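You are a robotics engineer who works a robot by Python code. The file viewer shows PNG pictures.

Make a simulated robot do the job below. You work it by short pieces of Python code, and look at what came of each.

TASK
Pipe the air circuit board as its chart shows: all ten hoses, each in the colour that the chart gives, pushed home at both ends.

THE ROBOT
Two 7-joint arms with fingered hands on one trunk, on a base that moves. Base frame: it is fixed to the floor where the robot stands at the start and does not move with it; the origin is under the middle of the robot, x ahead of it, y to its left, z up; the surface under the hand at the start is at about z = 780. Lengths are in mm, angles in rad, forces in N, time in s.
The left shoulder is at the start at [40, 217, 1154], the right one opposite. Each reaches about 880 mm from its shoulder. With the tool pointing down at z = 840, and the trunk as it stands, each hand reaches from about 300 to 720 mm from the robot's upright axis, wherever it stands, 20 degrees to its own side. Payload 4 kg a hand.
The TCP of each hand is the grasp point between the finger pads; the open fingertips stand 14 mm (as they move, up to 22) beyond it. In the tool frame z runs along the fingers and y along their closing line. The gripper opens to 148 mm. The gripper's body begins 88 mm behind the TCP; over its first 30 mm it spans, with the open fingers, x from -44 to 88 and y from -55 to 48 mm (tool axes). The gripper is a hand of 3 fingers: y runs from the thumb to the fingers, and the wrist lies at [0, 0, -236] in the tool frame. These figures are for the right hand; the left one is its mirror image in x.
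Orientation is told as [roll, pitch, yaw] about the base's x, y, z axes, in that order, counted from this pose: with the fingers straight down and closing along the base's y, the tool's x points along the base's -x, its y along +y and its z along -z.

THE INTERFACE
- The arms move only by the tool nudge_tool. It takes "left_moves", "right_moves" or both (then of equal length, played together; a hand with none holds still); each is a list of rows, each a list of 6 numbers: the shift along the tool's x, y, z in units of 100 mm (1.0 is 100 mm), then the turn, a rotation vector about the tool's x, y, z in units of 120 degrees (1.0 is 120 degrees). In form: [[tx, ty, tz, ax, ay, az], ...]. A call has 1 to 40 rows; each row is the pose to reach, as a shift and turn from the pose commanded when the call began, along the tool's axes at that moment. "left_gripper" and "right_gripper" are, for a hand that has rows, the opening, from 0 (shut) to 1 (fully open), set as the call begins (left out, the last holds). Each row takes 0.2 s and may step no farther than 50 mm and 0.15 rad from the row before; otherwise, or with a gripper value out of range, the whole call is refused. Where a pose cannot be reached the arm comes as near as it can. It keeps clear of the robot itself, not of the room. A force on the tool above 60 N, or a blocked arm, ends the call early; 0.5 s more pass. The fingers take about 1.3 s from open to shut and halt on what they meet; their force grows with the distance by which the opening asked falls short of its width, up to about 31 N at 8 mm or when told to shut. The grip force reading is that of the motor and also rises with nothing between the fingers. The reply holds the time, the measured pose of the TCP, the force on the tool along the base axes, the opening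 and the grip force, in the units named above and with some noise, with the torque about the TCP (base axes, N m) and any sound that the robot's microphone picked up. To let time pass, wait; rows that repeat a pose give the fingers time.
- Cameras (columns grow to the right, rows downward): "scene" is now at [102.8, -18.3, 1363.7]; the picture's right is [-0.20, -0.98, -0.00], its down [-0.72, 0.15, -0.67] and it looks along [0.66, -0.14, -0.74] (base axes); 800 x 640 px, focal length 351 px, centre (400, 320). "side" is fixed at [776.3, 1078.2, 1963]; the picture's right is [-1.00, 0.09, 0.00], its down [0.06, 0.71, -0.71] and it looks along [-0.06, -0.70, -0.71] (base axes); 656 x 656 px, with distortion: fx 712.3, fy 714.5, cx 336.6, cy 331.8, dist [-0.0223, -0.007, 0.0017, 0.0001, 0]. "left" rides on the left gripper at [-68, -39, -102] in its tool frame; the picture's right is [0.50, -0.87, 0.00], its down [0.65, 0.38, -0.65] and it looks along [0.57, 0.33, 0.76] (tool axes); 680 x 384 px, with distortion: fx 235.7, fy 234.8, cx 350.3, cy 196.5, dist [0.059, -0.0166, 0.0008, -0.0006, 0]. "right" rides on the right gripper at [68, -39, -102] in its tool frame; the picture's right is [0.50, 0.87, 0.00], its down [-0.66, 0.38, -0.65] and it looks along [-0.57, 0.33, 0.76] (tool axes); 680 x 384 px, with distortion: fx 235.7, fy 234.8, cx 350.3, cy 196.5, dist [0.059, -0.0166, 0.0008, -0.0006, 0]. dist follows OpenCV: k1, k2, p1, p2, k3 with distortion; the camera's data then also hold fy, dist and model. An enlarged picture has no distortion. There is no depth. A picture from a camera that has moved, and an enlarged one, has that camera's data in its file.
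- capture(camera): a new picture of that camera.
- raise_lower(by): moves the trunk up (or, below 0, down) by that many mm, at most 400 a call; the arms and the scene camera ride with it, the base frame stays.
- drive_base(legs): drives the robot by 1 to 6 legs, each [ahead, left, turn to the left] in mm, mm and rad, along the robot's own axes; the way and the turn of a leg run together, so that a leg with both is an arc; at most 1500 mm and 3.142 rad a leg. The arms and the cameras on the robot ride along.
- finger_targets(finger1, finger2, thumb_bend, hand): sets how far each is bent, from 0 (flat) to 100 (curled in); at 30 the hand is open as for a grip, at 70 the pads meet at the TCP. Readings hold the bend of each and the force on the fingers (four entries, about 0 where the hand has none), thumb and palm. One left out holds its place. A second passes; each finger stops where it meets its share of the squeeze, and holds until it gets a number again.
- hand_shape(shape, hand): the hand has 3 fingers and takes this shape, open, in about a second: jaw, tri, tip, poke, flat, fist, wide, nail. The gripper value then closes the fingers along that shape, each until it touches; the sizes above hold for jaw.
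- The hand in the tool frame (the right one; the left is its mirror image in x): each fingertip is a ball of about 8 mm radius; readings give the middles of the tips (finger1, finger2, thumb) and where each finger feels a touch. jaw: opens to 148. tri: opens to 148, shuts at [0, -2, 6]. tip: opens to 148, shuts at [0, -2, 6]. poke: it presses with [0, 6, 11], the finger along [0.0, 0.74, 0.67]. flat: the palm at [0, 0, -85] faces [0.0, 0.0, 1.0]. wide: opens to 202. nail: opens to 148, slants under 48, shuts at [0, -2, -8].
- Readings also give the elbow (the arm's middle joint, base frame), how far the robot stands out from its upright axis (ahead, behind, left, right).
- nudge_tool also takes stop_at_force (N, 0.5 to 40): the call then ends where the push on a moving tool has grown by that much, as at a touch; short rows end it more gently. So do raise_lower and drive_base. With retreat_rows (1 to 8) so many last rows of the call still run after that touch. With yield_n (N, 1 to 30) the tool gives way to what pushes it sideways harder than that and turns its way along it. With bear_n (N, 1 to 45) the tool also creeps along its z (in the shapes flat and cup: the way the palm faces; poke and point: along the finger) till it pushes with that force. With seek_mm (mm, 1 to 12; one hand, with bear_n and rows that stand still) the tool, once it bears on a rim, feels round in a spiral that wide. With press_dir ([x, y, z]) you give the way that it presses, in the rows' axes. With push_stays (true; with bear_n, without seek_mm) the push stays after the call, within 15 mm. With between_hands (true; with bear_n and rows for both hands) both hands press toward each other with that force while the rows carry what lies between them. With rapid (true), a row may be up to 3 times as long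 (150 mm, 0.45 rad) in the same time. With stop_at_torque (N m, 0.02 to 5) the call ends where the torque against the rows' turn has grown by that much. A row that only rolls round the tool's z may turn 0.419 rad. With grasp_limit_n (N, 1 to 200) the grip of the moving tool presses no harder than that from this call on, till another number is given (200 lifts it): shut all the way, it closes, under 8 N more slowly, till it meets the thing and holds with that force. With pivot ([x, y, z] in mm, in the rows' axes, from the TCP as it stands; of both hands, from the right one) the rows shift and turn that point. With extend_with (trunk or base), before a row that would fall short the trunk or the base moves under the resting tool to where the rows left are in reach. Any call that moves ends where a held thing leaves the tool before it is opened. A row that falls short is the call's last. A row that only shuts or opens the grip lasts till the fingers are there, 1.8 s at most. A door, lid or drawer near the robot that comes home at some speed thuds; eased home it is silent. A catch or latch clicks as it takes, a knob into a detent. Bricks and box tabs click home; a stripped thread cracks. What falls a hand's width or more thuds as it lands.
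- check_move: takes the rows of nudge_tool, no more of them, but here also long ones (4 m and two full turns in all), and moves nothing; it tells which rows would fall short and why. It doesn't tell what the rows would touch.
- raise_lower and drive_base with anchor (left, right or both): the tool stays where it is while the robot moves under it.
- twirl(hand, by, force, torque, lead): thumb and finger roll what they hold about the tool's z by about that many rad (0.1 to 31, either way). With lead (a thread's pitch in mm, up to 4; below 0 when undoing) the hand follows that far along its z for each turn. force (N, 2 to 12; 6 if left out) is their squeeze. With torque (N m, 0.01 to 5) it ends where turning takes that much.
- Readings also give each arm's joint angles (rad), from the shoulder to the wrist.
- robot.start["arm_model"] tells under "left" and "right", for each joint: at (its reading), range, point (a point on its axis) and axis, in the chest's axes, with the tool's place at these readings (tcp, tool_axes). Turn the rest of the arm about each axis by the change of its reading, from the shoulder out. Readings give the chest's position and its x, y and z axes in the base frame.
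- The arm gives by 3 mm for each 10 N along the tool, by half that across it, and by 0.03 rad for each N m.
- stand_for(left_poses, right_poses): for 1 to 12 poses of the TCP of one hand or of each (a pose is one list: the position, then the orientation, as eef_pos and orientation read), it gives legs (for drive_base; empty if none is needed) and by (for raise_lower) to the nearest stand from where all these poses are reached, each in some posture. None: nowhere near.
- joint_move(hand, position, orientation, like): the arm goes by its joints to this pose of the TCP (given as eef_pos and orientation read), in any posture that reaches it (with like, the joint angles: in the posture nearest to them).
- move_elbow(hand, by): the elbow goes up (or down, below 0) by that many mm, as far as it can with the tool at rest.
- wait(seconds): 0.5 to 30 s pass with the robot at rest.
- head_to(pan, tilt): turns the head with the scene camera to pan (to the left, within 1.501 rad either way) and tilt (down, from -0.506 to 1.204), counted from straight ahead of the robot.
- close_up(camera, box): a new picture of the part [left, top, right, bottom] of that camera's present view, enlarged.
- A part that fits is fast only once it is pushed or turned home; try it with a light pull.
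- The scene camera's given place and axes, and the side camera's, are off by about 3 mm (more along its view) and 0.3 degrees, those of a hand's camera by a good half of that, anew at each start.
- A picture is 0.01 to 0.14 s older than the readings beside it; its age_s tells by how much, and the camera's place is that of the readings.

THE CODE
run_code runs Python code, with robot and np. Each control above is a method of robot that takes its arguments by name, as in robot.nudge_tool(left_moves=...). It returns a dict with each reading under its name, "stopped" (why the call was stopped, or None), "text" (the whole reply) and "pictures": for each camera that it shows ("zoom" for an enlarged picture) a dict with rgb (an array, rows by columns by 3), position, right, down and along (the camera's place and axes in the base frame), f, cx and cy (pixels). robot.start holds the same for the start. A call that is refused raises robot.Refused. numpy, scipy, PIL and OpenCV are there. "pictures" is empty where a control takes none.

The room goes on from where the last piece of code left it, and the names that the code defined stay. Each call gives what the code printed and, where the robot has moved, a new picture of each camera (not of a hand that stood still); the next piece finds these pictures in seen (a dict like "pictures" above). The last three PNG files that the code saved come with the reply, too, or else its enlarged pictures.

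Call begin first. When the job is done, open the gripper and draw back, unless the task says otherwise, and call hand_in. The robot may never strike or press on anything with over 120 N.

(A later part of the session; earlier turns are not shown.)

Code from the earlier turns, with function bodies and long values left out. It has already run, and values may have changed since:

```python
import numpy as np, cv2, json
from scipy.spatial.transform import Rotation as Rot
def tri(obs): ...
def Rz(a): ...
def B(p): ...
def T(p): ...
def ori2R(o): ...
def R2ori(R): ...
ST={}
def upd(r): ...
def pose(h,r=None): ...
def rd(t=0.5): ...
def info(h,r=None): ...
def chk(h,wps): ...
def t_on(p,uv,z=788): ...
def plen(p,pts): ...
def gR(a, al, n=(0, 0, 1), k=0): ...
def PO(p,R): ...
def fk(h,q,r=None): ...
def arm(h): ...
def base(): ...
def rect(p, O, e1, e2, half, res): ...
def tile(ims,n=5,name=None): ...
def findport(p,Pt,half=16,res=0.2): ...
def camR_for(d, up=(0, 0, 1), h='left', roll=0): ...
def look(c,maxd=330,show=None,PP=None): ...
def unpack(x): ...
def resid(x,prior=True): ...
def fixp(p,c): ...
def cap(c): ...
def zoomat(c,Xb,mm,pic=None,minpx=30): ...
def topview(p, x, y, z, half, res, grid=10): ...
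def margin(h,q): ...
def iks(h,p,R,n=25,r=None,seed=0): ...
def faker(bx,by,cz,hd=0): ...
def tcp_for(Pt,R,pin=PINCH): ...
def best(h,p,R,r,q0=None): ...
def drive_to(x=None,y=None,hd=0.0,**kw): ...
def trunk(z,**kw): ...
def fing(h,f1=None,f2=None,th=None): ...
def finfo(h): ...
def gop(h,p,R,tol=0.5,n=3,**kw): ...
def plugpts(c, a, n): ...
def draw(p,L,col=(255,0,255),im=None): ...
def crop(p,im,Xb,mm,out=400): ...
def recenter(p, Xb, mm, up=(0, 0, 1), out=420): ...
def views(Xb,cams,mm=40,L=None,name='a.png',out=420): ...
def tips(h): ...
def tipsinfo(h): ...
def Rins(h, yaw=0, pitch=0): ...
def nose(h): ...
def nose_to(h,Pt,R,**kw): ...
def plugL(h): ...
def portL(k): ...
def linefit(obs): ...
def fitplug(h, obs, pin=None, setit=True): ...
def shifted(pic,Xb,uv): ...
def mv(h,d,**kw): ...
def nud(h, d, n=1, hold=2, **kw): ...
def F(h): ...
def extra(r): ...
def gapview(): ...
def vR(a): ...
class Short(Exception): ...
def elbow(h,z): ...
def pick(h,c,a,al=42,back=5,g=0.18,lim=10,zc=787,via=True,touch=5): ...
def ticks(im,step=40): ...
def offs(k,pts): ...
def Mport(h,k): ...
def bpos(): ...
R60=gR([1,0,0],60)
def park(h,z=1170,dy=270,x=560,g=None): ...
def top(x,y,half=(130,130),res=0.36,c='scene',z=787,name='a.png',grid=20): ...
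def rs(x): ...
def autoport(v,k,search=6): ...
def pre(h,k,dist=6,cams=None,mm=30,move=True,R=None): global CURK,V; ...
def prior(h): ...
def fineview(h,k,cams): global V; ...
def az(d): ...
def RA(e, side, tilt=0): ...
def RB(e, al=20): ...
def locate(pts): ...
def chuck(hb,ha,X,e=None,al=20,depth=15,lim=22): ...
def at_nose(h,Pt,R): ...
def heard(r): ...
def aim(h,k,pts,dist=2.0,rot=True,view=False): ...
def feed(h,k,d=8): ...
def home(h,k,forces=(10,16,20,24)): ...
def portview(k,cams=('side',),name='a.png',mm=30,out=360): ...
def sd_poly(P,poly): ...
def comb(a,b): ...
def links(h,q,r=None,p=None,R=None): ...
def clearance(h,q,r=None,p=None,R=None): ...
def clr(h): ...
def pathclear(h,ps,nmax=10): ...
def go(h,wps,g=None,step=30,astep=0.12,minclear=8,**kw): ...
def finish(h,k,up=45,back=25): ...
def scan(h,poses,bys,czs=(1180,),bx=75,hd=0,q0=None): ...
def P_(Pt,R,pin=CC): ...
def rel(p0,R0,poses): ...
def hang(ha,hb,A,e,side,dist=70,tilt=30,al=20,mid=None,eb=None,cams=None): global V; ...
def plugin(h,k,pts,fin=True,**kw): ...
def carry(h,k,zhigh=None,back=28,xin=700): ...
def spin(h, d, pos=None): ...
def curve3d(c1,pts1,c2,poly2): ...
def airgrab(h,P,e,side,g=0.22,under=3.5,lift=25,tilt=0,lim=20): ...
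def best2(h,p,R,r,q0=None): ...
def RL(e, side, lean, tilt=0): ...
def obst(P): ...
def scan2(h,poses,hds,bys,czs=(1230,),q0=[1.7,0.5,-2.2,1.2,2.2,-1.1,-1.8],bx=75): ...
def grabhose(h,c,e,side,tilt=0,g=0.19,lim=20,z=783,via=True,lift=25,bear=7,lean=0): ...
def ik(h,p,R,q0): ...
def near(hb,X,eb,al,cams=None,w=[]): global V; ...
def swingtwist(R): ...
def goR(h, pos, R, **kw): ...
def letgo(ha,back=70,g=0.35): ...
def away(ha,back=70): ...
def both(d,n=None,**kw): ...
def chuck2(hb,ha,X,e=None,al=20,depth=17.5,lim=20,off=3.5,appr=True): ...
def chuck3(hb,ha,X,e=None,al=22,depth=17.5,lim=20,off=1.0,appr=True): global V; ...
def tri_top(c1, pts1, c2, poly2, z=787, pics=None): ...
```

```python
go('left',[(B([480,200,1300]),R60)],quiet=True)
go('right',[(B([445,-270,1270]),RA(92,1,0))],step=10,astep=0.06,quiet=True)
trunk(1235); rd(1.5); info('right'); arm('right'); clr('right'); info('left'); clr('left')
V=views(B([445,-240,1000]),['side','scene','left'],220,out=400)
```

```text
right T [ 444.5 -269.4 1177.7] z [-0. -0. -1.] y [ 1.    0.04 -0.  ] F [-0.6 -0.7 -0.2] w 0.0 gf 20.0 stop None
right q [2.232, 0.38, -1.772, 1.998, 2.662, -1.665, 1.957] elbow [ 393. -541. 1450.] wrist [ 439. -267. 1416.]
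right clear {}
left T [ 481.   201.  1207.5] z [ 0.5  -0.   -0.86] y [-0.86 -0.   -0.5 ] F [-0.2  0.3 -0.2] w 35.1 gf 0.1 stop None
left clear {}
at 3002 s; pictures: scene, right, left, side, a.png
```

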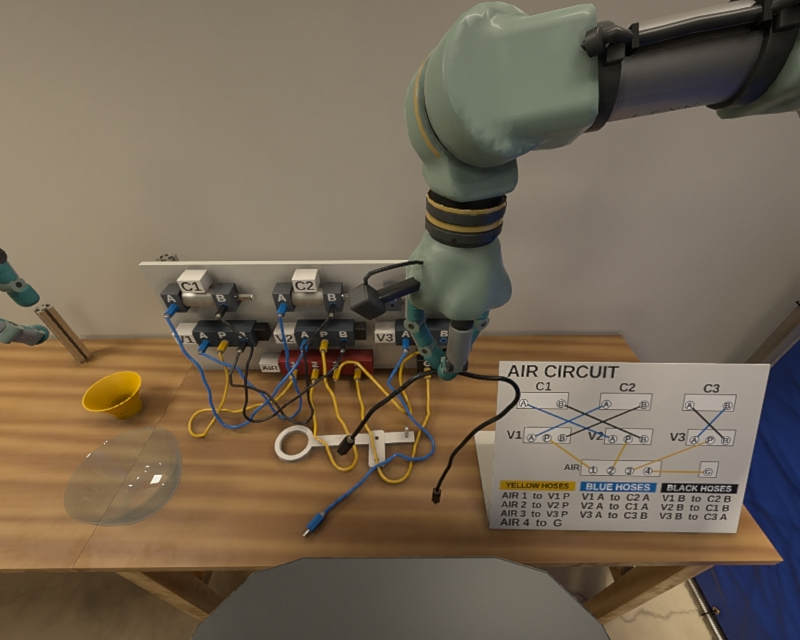

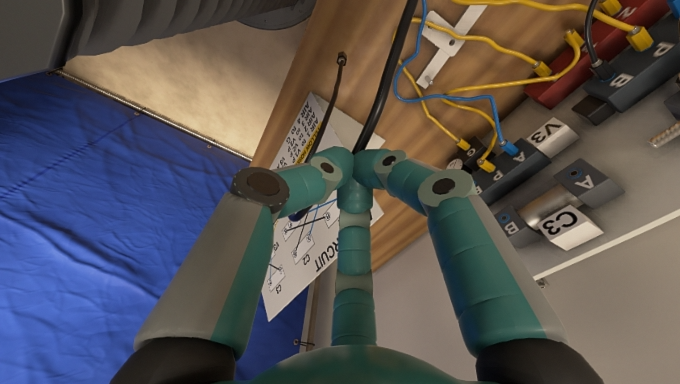

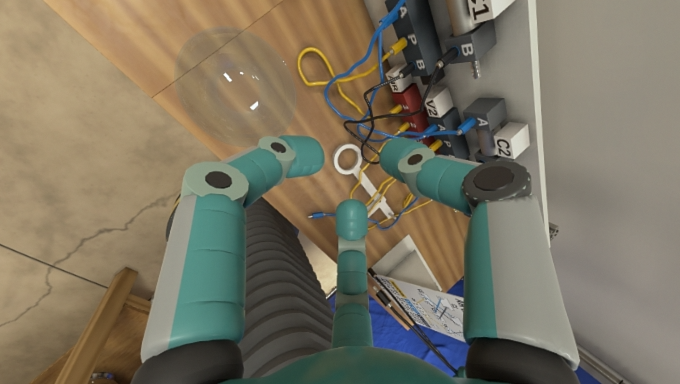

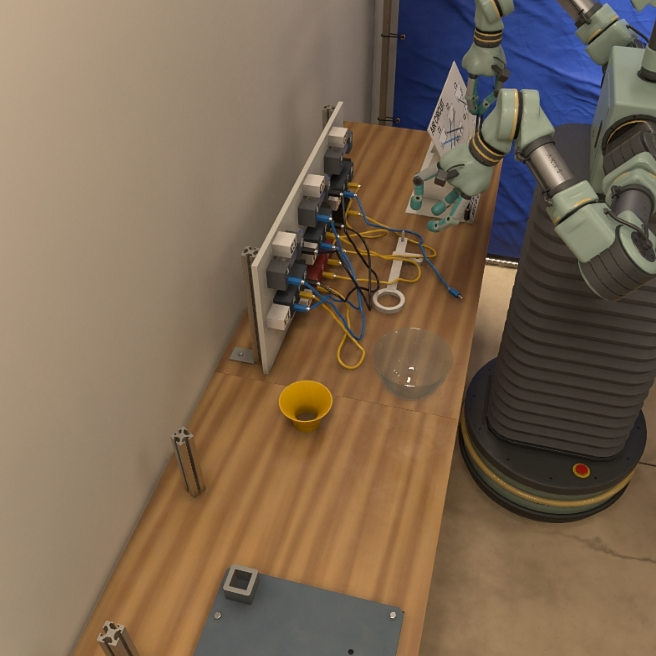

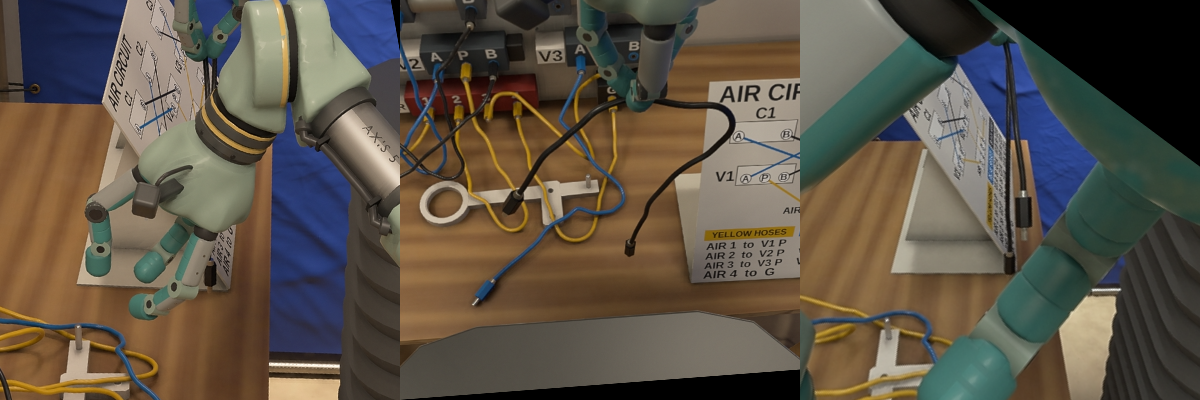

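```python
for nm,a,b_ in [('near ferrule',(117,191),(223,193)),('near nose',(106,214),(224,240)),('far body',(230,247),(210,263))]:
    X,res=tri([(V['scene'],a),(V['left'],b_)]); print(nm,T(X).round(),res)
```

```text
near ferrule [ 427. -158. 1059.] [0.8, 0.8]
near nose [ 426. -140. 1018.] [0.1, 0.1]
far body [ 434. -277.  884.] [3.3, 3.3]
at 3002 s; pictures: none, as the robot has not moved
```

```python
go('right',[(B([455,-280,1110]),RA(90,1,0)),(B([457,-250,1080]),RA(90,1,-3)),(B([460,-160,1030]),RA(88,1,-10)),(B([462,-90,985]),RA(88,1,-18))],step=12,astep=0.06,quiet=True); rd(1); info('right'); arm('right'); clr('right')
V=views(B([445,-20,830]),['side','scene','left'],110,out=400)
```

```text
right T [463.9 -89.4 985.2] z [-0.01 -0.3  -0.95] y [ 1.   -0.04  0.  ] F [ 0.5  0.7 -0.1] w 0.0 gf 20.3 stop None
right q [1.84, -0.361, -1.96, 1.361, 2.51, -1.775, 2.176] elbow [ 439. -277. 1313.] wrist [ 463.  -17. 1213.]
right clear {}
at 3013 s; pictures: scene, right, side, a.png
```

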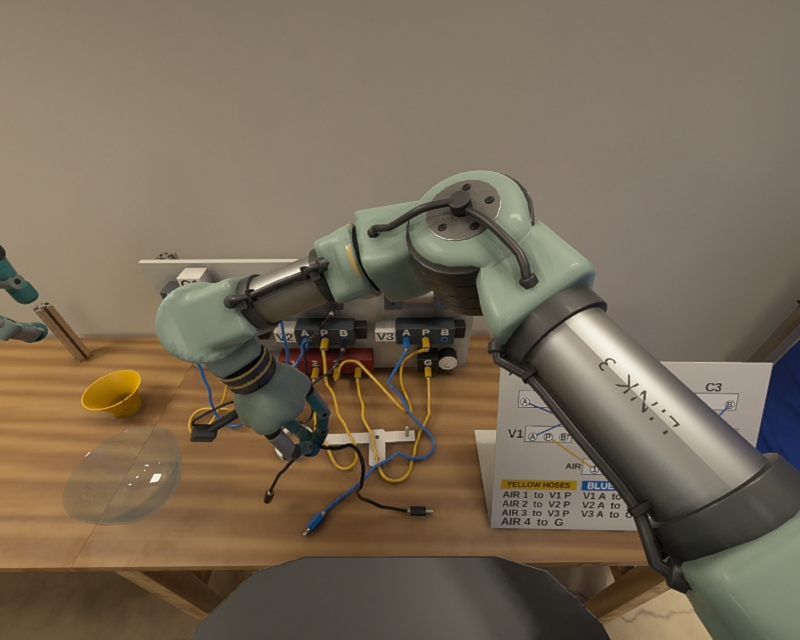

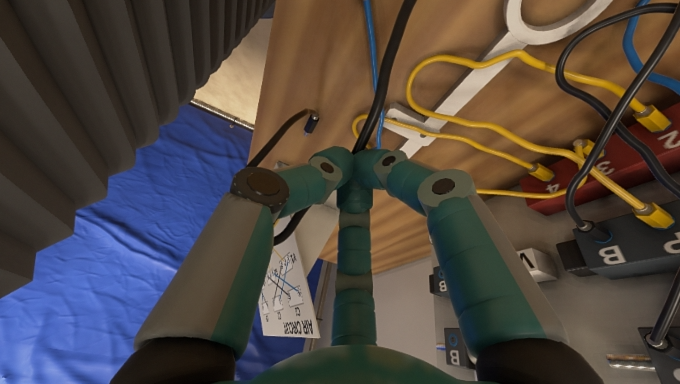

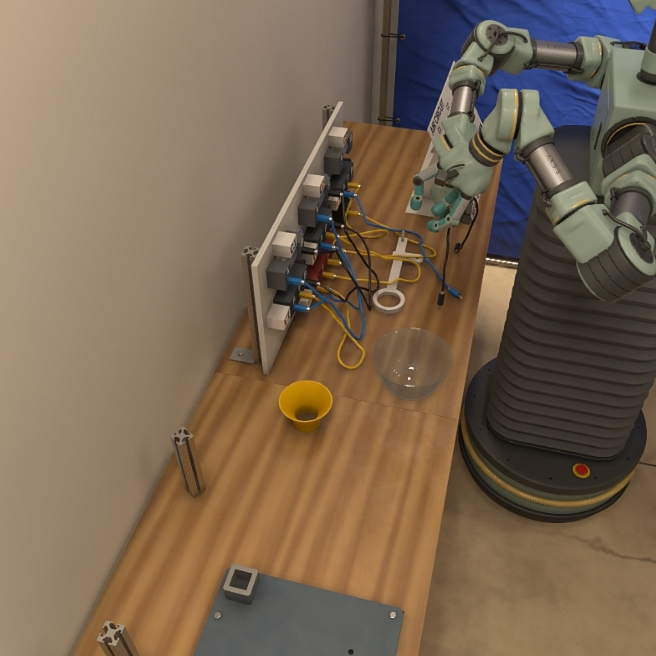

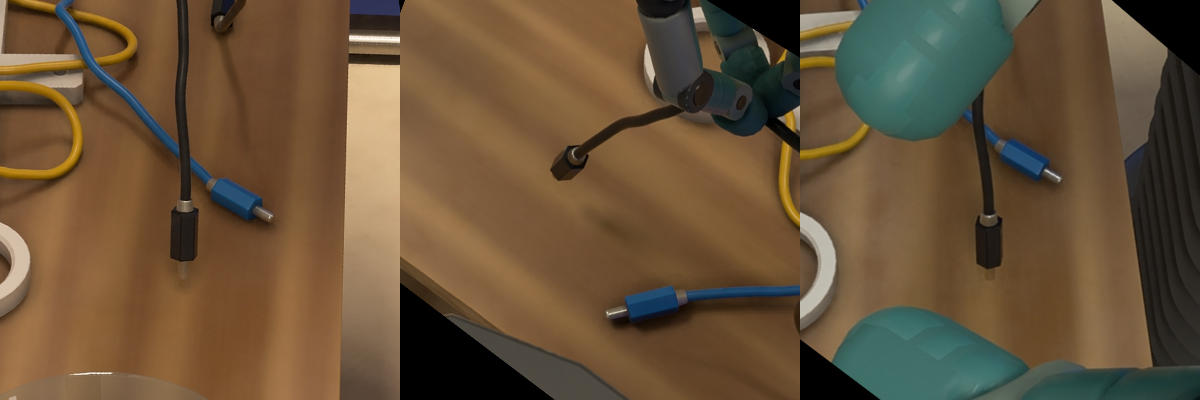

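```python
go('right',[(B([462,-85,955]),RA(88,1,-18)),(B([462,-60,915]),RA(88,1,-18))],step=6,quiet=True); rd(1); info('right'); clr('right')
V=views(B([450,0,820]),['side','scene','right'],110,out=400)
```

```text
right T [461.8 -61.2 914.8] z [-0.01 -0.31 -0.95] y [ 1.   -0.04 -0.  ] F [0.6 0.4 0.6] w 0.0 gf 19.3 stop None
right clear {}
at 3018 s; pictures: scene, right, side, a.png
```

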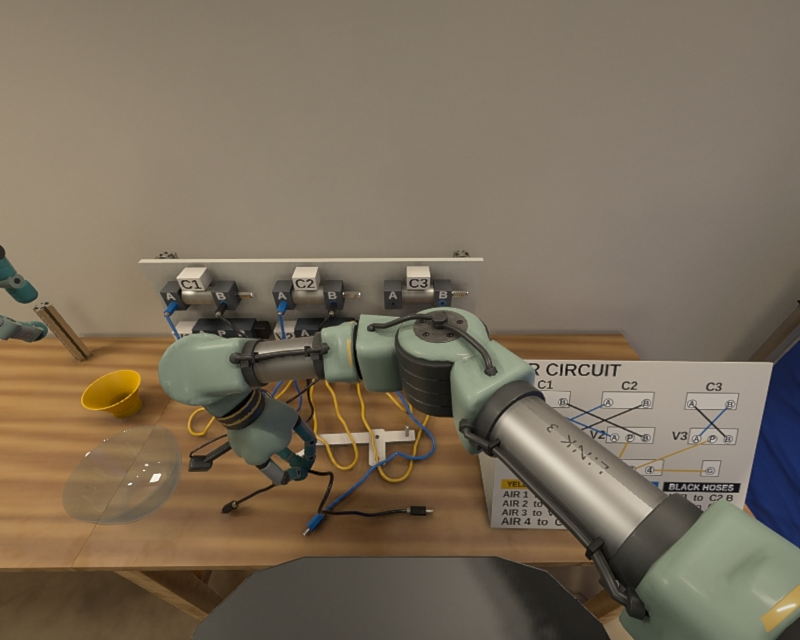

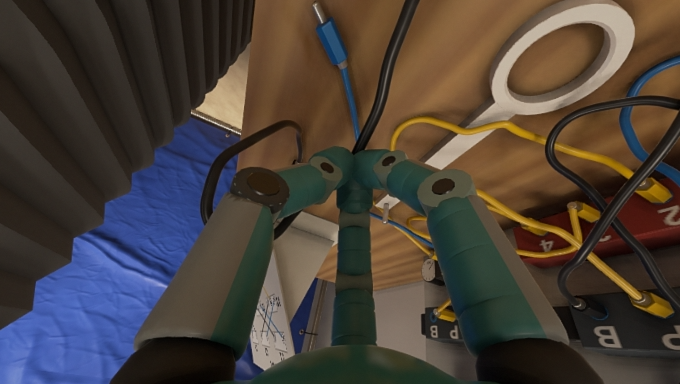

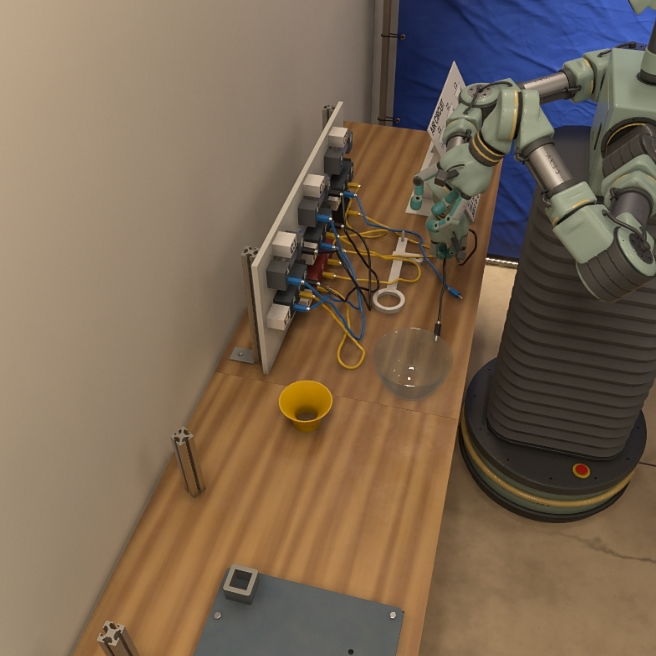

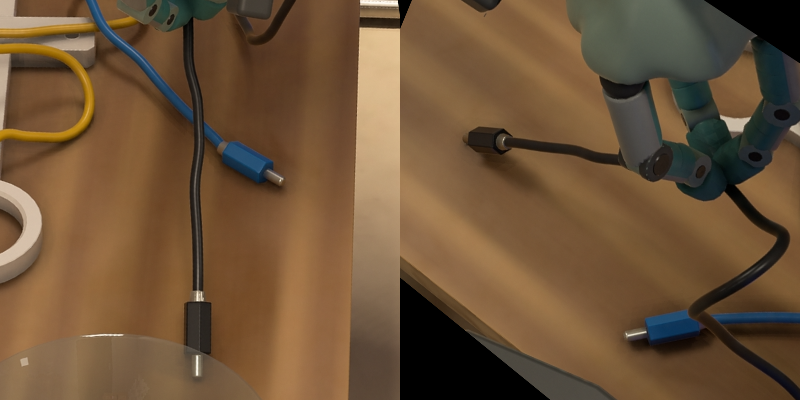

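```python
go('right',[(B([462,-85,890]),RA(88,1,-26)),(B([462,-95,860]),RA(88,1,-32))],step=6,astep=0.04,quiet=True); rd(1); info('right'); clr('right'); arm('right')
V=views(B([450,30,810]),['side','scene','left'],90,out=400)
```

```text
Traceback (most recent call last):
  File "code359", line 1, in <module>
    go('right',[(B([462,-85,890]),RA(88,1,-26)),(B([462,-95,860]),RA(88,1,-32))],step=6,astep=0.04,quiet=True); rd(1); info('right'); clr('right'); arm('right')
    ~~^^^^^^^^^^^^^^^^^^^^^^^^^^^^^^^^^^^^^^^^^^^^^^^^^^^^^^^^^^^^^^^^^^^^^^^^^^^^^^^^^^^^^^^^^^^^^^^^^^^^^^^^
  File "code77", line 41, in go
    return _go(h,wps,g=g,step=step,astep=astep,**kw)
  File "code46", line 7, in go
    if 'every row is in reach' not in t: raise Short(t.split('\n')[0])
                                         ^^^^^^^^^^^^^^^^^^^^^^^^^^^^^
Short: right hand would fall short: row 3, 4, 5, 6, 7, 8, 9, 10, 11, 12 (row 3: joint 2 at its end (1 is at the shoulder); short by 6.0 mm and 0.035 rad; no clear posture reaches the last pose from here; it does with the base 71.0 mm ahead and 71.0 to the left; it does with the tool turned by [0.227, 0.087, -0.105] rad about the base axes; with extend_with the robot looks for a place from which the rows are in reach)
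at 3018 s; pictures: scene, side
```

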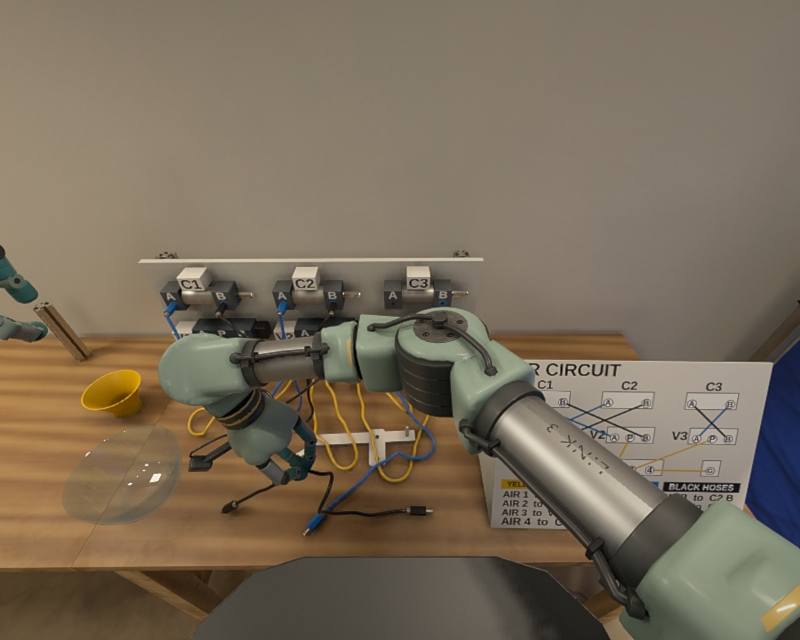

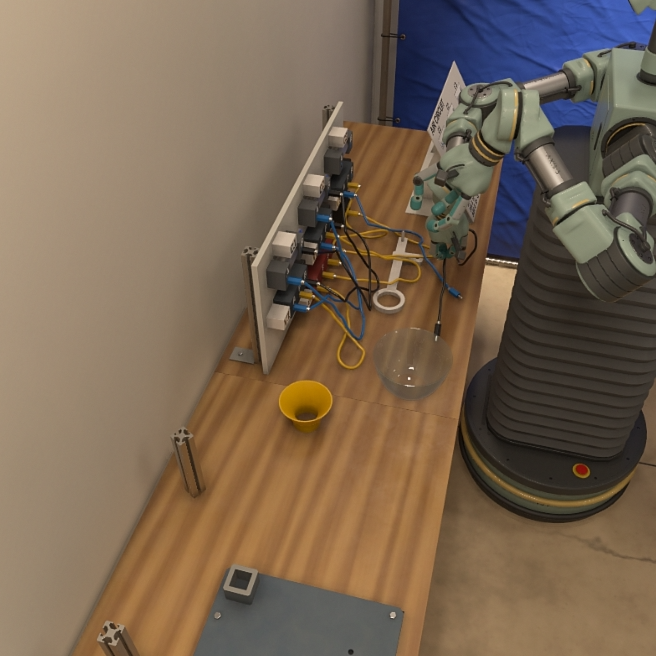

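```python
go('right',[(B([462,-85,885]),RA(88,1,-18)),(B([462,-98,848]),RA(88,1,-18))],step=6,astep=0.04,quiet=True); rd(1); info('right'); clr('right'); arm('right')
V=views(B([450,30,810]),['side','scene','left'],90,out=400)
```

```text
right T [462.7 -98.3 849. ] z [-0.01 -0.31 -0.95] y [ 1.   -0.03 -0.  ] F [-1.   0.4  0.3] w 0.0 gf 19.8 stop None
right clear {}
right q [1.258, -0.295, -1.744, 1.258, 2.053, -2.126, 2.358] elbow [ 439. -299. 1129.] wrist [ 461.  -25. 1075.]
at 3022 s; pictures: scene, right, side, a.png
```

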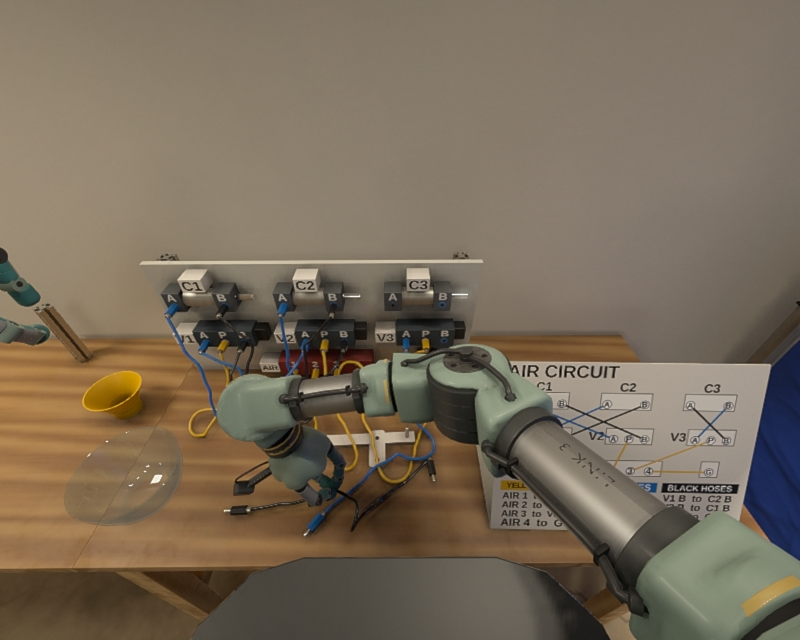

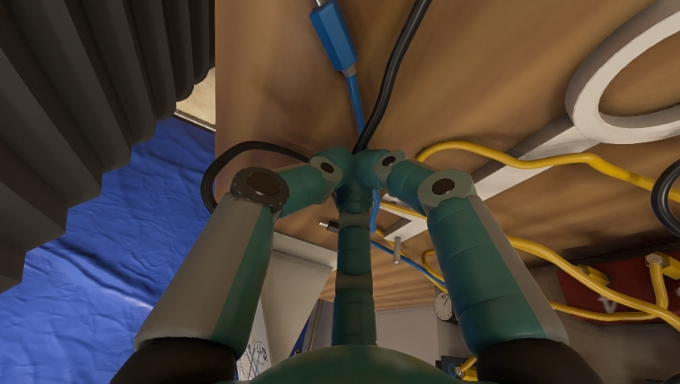

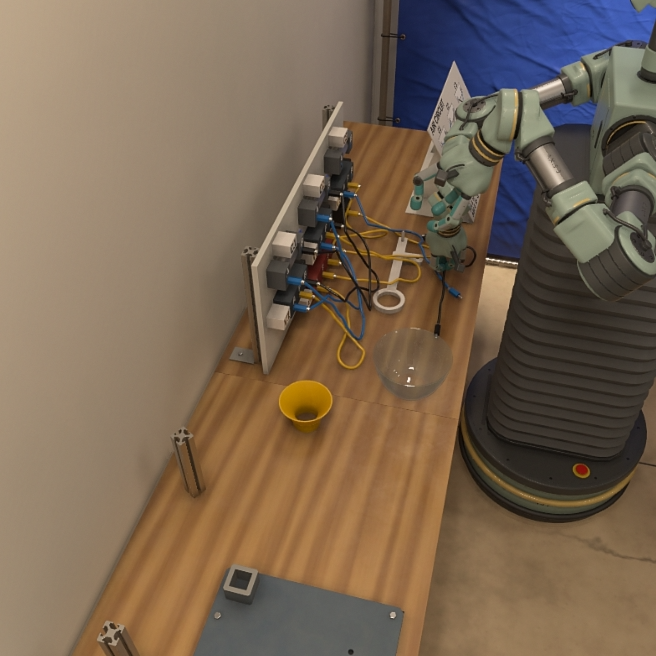

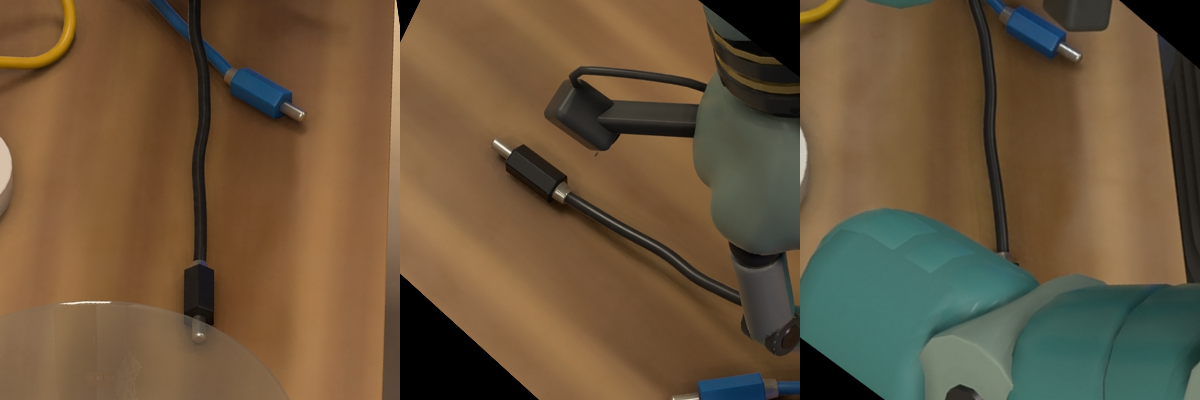

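```python
go('right',[(B([462,-115,870]),RA(88,1,-5)),(B([462,-130,875]),RA(88,1,12))],step=6,astep=0.05,quiet=True); rd(1); info('right'); clr('right'); arm('right')
top(480,-90,half=(260,130),res=0.55,c='scene',name='b.png',grid=20)
```

```text
right T [ 461.3 -129.7  875.1] z [ 0.01  0.2  -0.98] y [ 1.   -0.04  0.01] F [-0.4  0.1  0.2] w 0.0 gf 20.2 stop None
right clear {'chart': (50, 'upper')}
right q [1.11, 0.136, -1.45, 1.84, 1.698, -1.852, 2.253] elbow [ 444. -453. 1076.] wrist [ 453. -176. 1108.]
at 3026 s; pictures: scene, right, side, b.png
```

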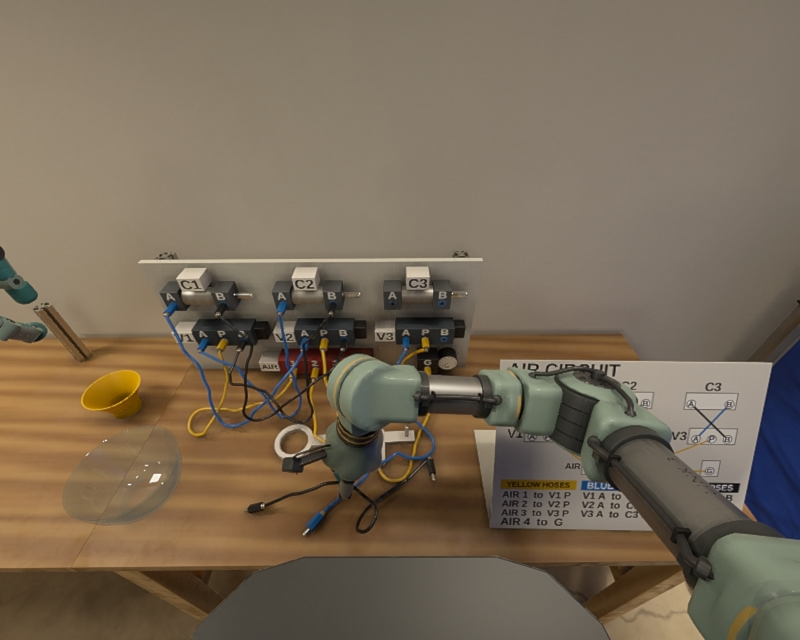

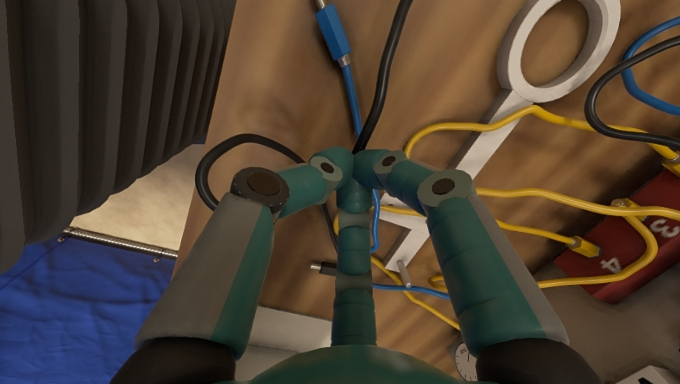

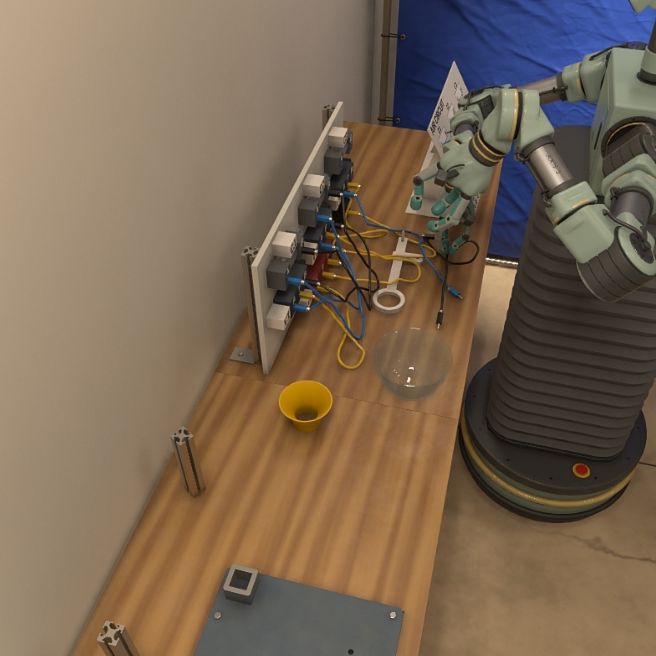

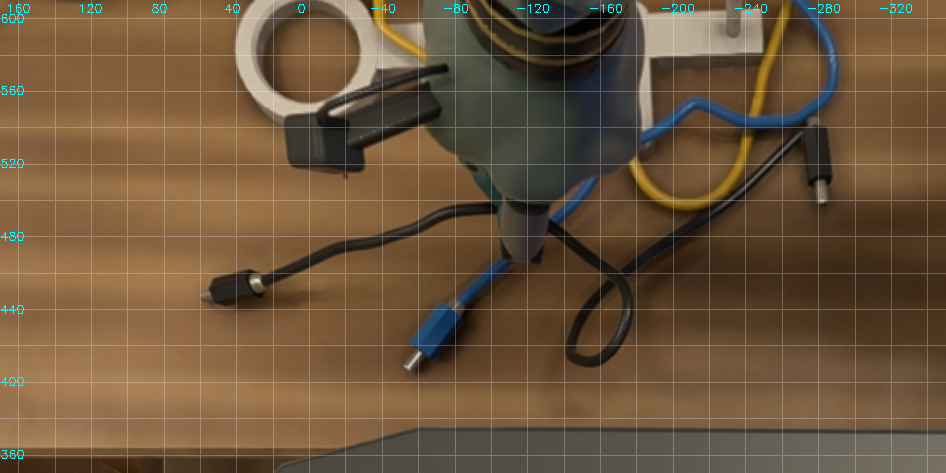

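```python
drive_to(75,-150,anchor='both'); elbow('right',1180); clr('right')
go('right',[(B([462,-150,828]),RA(88,1,12))],step=6,astep=0.05,quiet=True); rd(1); info('right'); clr('right'); arm('right'); info('left')
top(470,-20,half=(130,80),res=0.3,c='scene',name='b.png',grid=10)
```

```text
base [  75.8 -149.2] -0.004 chest z 1233.8
right q [1.417, 0.298, -1.826, 1.969, 1.648, -1.363, 2.15] elbow [ 462. -448. 1176.] wrist [ 454. -177. 1108.]
right clear {}
right T [ 462.1 -149.6  830.3] z [ 0.    0.21 -0.98] y [ 1.   -0.04 -0.  ] F [ 0.9  0.4 -0.1] w 0.0 gf 20.1 stop None
right clear {}
right q [1.318, 0.349, -1.848, 1.927, 1.552, -1.311, 2.065] elbow [ 450. -467. 1142.] wrist [ 457. -199. 1063.]
left T [ 482.4  200.1 1208.6] z [ 0.5  -0.   -0.86] y [-0.86  0.   -0.5 ] F [ 0.1  0.1 -0.5] w 35.1 gf 0.0 stop None
at 3034 s; pictures: scene, right, side, b.png
```

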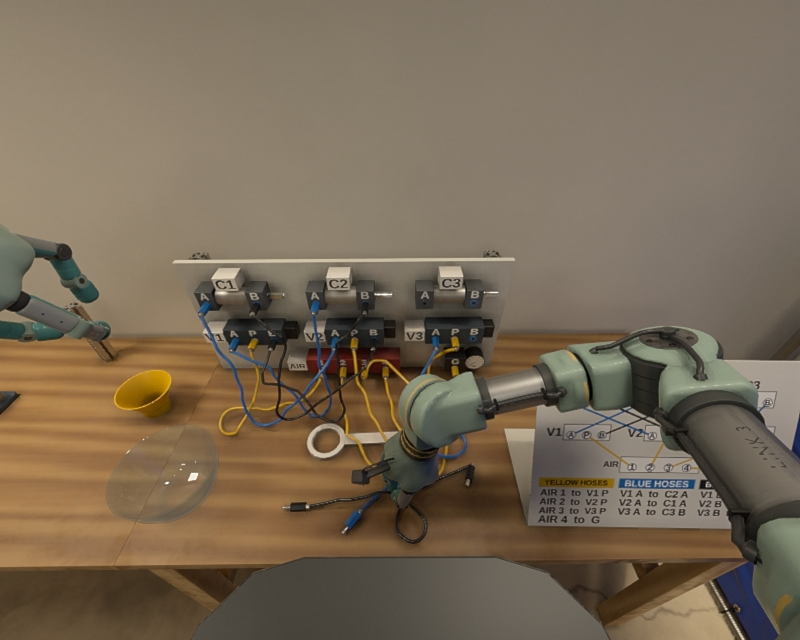

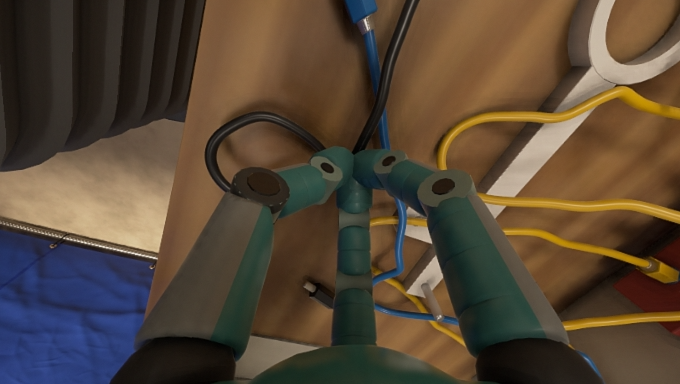

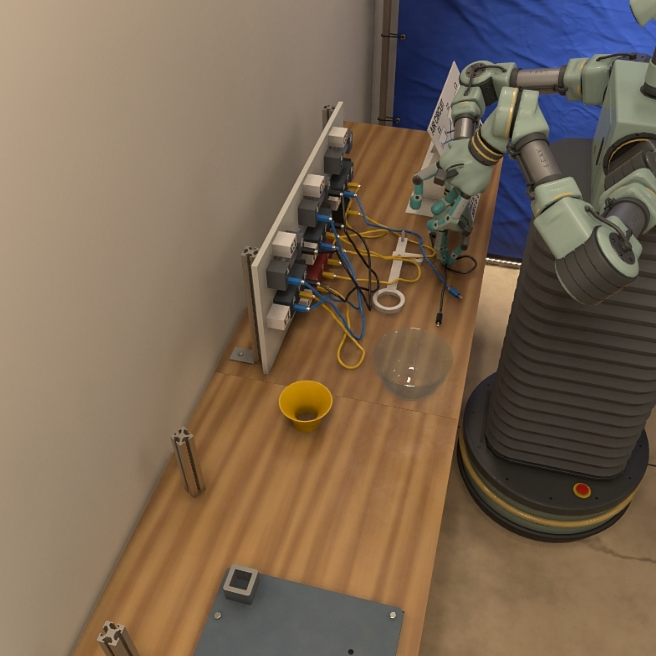

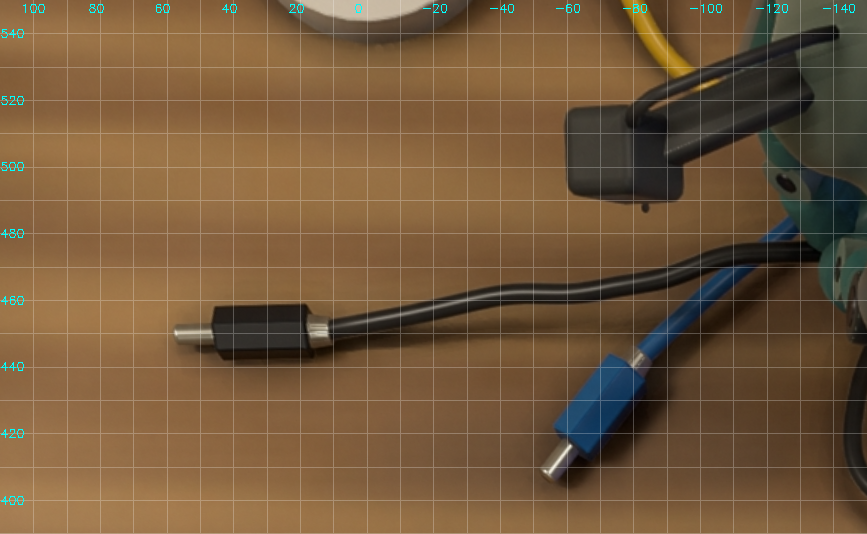

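```python
goR('left',[455,60,1020],RA(90,-1),g=0.21); goR('left',[450,32,870],RA(90,-1)); info('left'); arm('left'); clr('left')
top(455,20,half=(60,50),res=0.2,c='left',name='b.png',grid=10)
```

```text
left T [451.   30.5 870. ] z [-0. -0. -1.] y [-1.  0.  0.] F [-0.6  0.1 -0.6] w 30.5 gf 0.0 stop None
left q [1.408, 0.764, -1.841, 2.185, 1.716, -1.585, -1.192] elbow [ 395.  296. 1181.] wrist [ 447.   32. 1107.]
left clear {}
at 3038 s; pictures: scene, left, side, b.png
```

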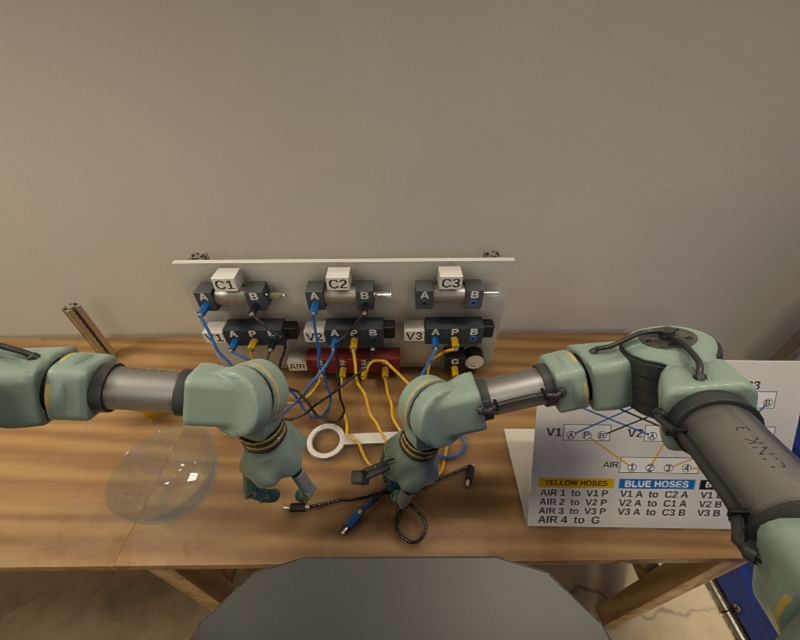

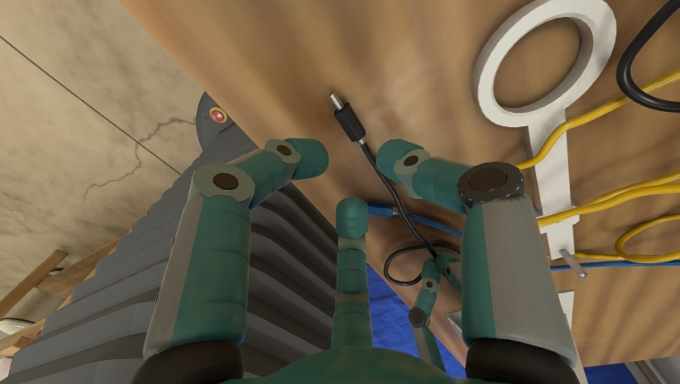

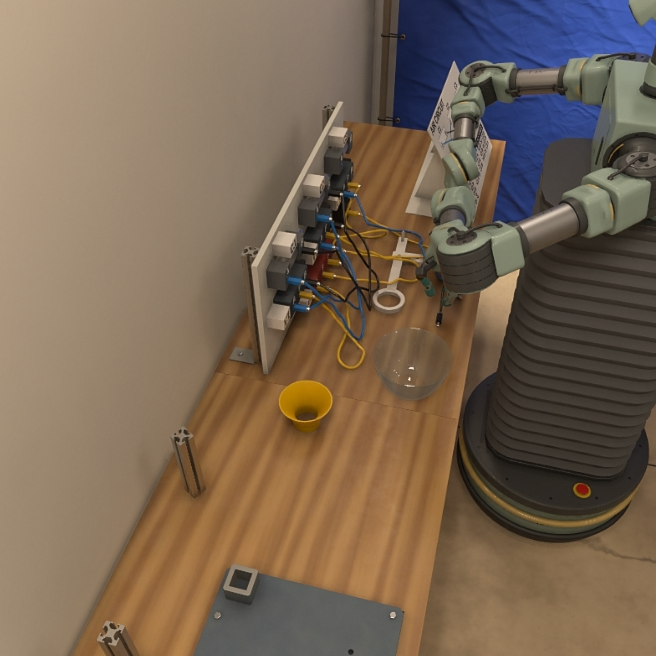

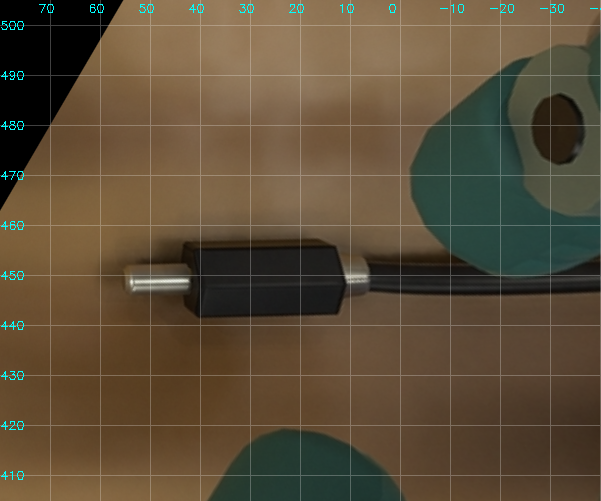

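```python
grabhose('left',(449.5,27.5),90,-1,g=0.19,lim=11,via=False,lift=22); finfo('left')
p,R=pose('left'); t=T(p); piv=np.array([449.5,6.,t[2]]); w=[]
for a in (30,60,85):
    w.append((B(piv+np.array([0,-a*0.12,0])+Rz(np.radians(a))@(t-piv)),RA(90+a,-1)))
go('left',w,step=6,astep=0.06,quiet=True); rd(1); finfo('left'); info('left'); info('right')
V=views(B([450,-10,810]),['left','scene','side'],70,out=400)
```

```text
left clear {'bowl': (63, 'cam')}
down: tips [[438.2, 46.3, 789.2], [438.7, 8.8, 788.2], [471.8, 27.3, 789.3]] F [-0.2 -0.1  5.5] [1.5, 4.2, 0.0, 0.1, 0.2, 0.0]
shut z [790.  789.4 788.9] [ 0.1 -1.3  6.1]
left clear {'bowl': (56, 'cam')}
tips [[-8.2, 7.3, 2.9], [10.4, 8.2, 3.8], [-0.4, -14.1, 4.6]] w 17.8 None
left bend [70.0, 68.0, 65.0] tips [[-8.2, 7.3, 2.9], [10.4, 8.2, 3.8], [-0.4, -14.1, 4.6]] ff [2.6, 3.7, 0.0, 0.0, 5.4, 0.1] gf 7.4 [('left_touch', [[-7.1, 1.6, 10.8], [6.8, 3.5, 7.1], [-1.5, -9.9, 6.8]])]
left bend [70.0, 70.0, 65.0] tips [[-8.2, 7.3, 2.9], [7.6, 7.0, 2.5], [-0.4, -14.1, 4.6]] ff [2.6, 2.7, 0.0, 0.0, 5.4, 0.0] gf 7.9 [('left_touch', [[-8.7, 2.1, 10.9], [3.2, 3.4, 5.7], [-1.4, -9.7, 7.0]])]
left T [429.8  -2.  812.1] z [-0. -0. -1.] y [-0.09 -1.    0.  ] F [-0.4  0.8  0.1] w 17.4 gf 7.9 stop None
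right T [ 462.  -150.2  830. ] z [-0.    0.21 -0.98] y [ 1.   -0.04 -0.01] F [-1.1  1.5  0.5] w 0.0 gf 20.0 stop None
at 3055 s; pictures: scene, left, side, a.png
```

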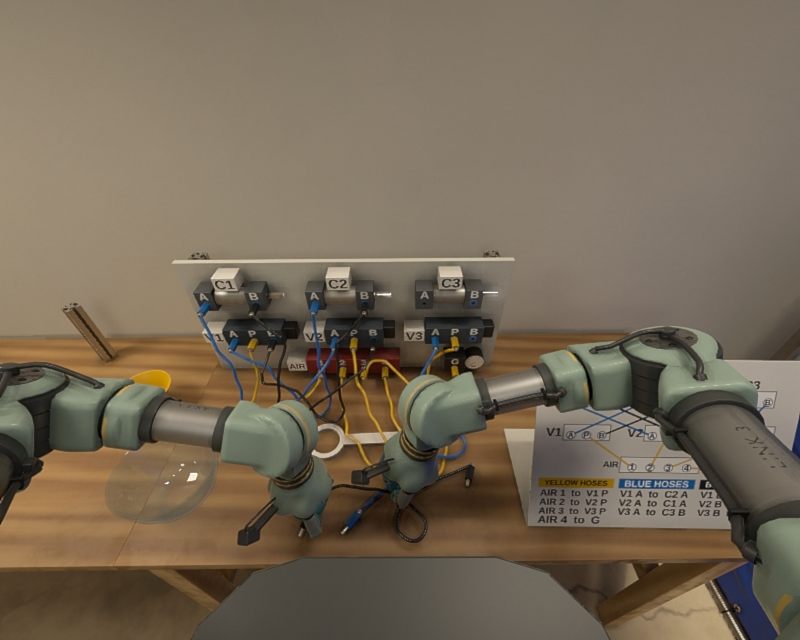

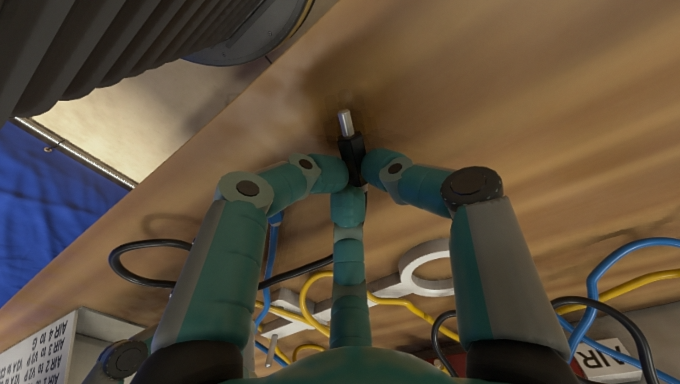

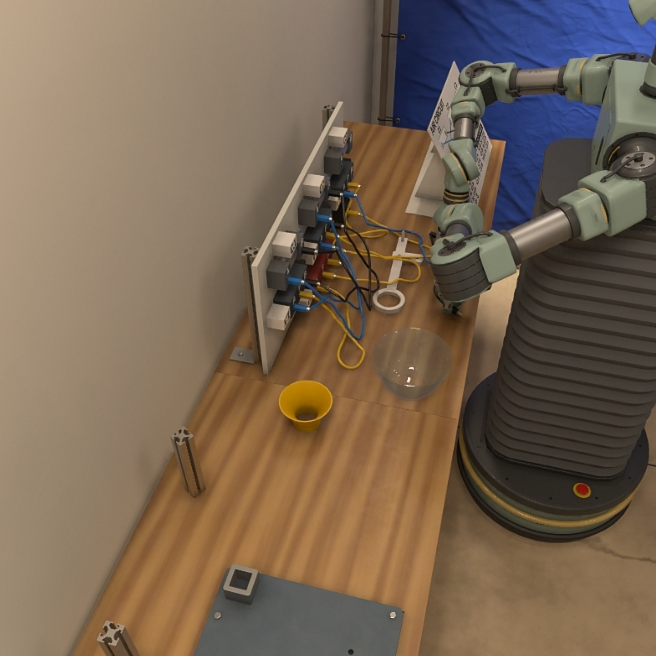

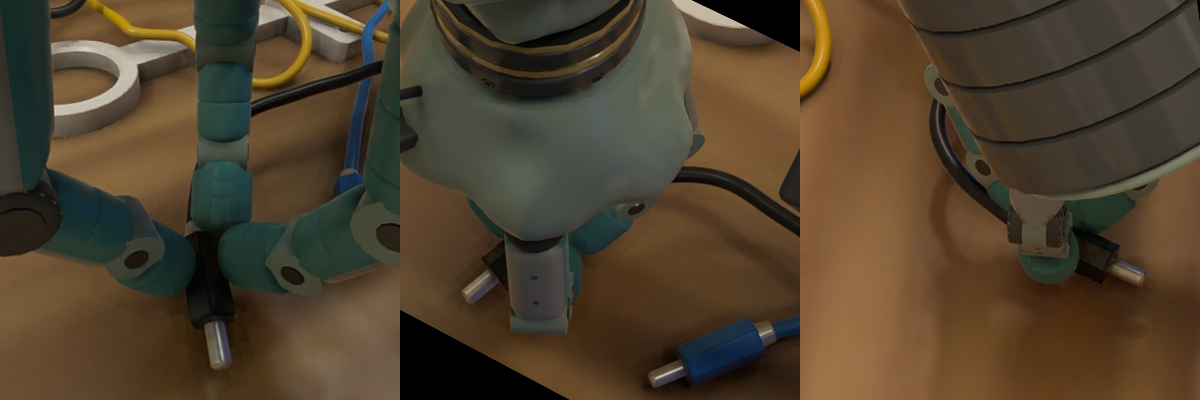

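```python
p,R=pose('left'); t0=np.array([449.5,27.5,T(p)[2]]); piv=np.array([449.5,6.,t0[2]]); w=[]
for a in (60,30,0):
    w.append((B(piv+np.array([0,-a*0.12-3,0])+Rz(np.radians(a))@(t0-piv)),RA(90+a,-1)))
go('left',w,step=6,astep=0.08,quiet=True)
r=nud('left',[0,0,-22],n=6,hold=0,stop_at_force=4)
nud('left',[0,0,0],hold=5,left_gripper=0.24); nud('left',[0,0,70],n=4,hold=0)
go('left',[(B([455,60,1020]),RA(90,-1)),(B([480,200,1200]),R60)],quiet=True)
def RAr(e,side,tilt,roll):
    R=RA(e,side,tilt); d=B(az(e)*np.cos(np.radians(tilt))+np.array([0,0,1.])*np.sin(np.radians(tilt)))
    return Rot.from_rotvec(d*np.radians(roll)).as_matrix()@R
for e,tl,ro in [(110,-25,-45),(120,-25,-50),(100,-25,-50)]:
    R=RAr(e,1,tl,ro); print(e,tl,ro,T(R[:,2]))
    scan2('right',[(B([500,-230,1120]),R)],[0],[-150,-220],czs=(1235,),q0=ST['r']['right_joint angles'])
```

```text
110 -25 -45 [ 0.77 -0.04 -0.64]
0 -150 1235 0.271 m0.01 q [ 1.8  0.3 -1.6  2.5  2.1 -2.5  2.6] el [ 461. -453. 1320.] chart (213, 'body')
0 -220 1235 0.000 m0.10 q [ 1.9  0.1 -1.7  2.4  2.  -2.3  2.6] el [ 461. -446. 1357.] chart (211, 'body')
120 -25 -50 [ 0.8   0.15 -0.58]
0 -150 1235 0.745 m0.01 q [ 1.5  0.4 -1.3  2.5  2.  -2.6  2.2] el [ 459. -490. 1235.] chart (148, 'upper')
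0 -220 1235 0.164 m0.01 q [ 1.7  0.2 -1.6  2.5  1.8 -2.5  2.4] el [ 473. -487. 1290.] chart (193, 'upper')
100 -25 -50 [ 0.8  -0.13 -0.58]
0 -150 1235 0.190 m0.01 q [ 2.2  0.1 -2.1  2.5  1.8 -2.   2.7] el [ 415. -374. 1446.] chart (219, 'body')
0 -220 1235 0.000 m0.14 q [ 2.2 -0.1 -2.   2.4  1.8 -1.9  2.7] el [ 407. -377. 1450.] chart (217, 'body')
at 3069 s; pictures: scene, left, side
```

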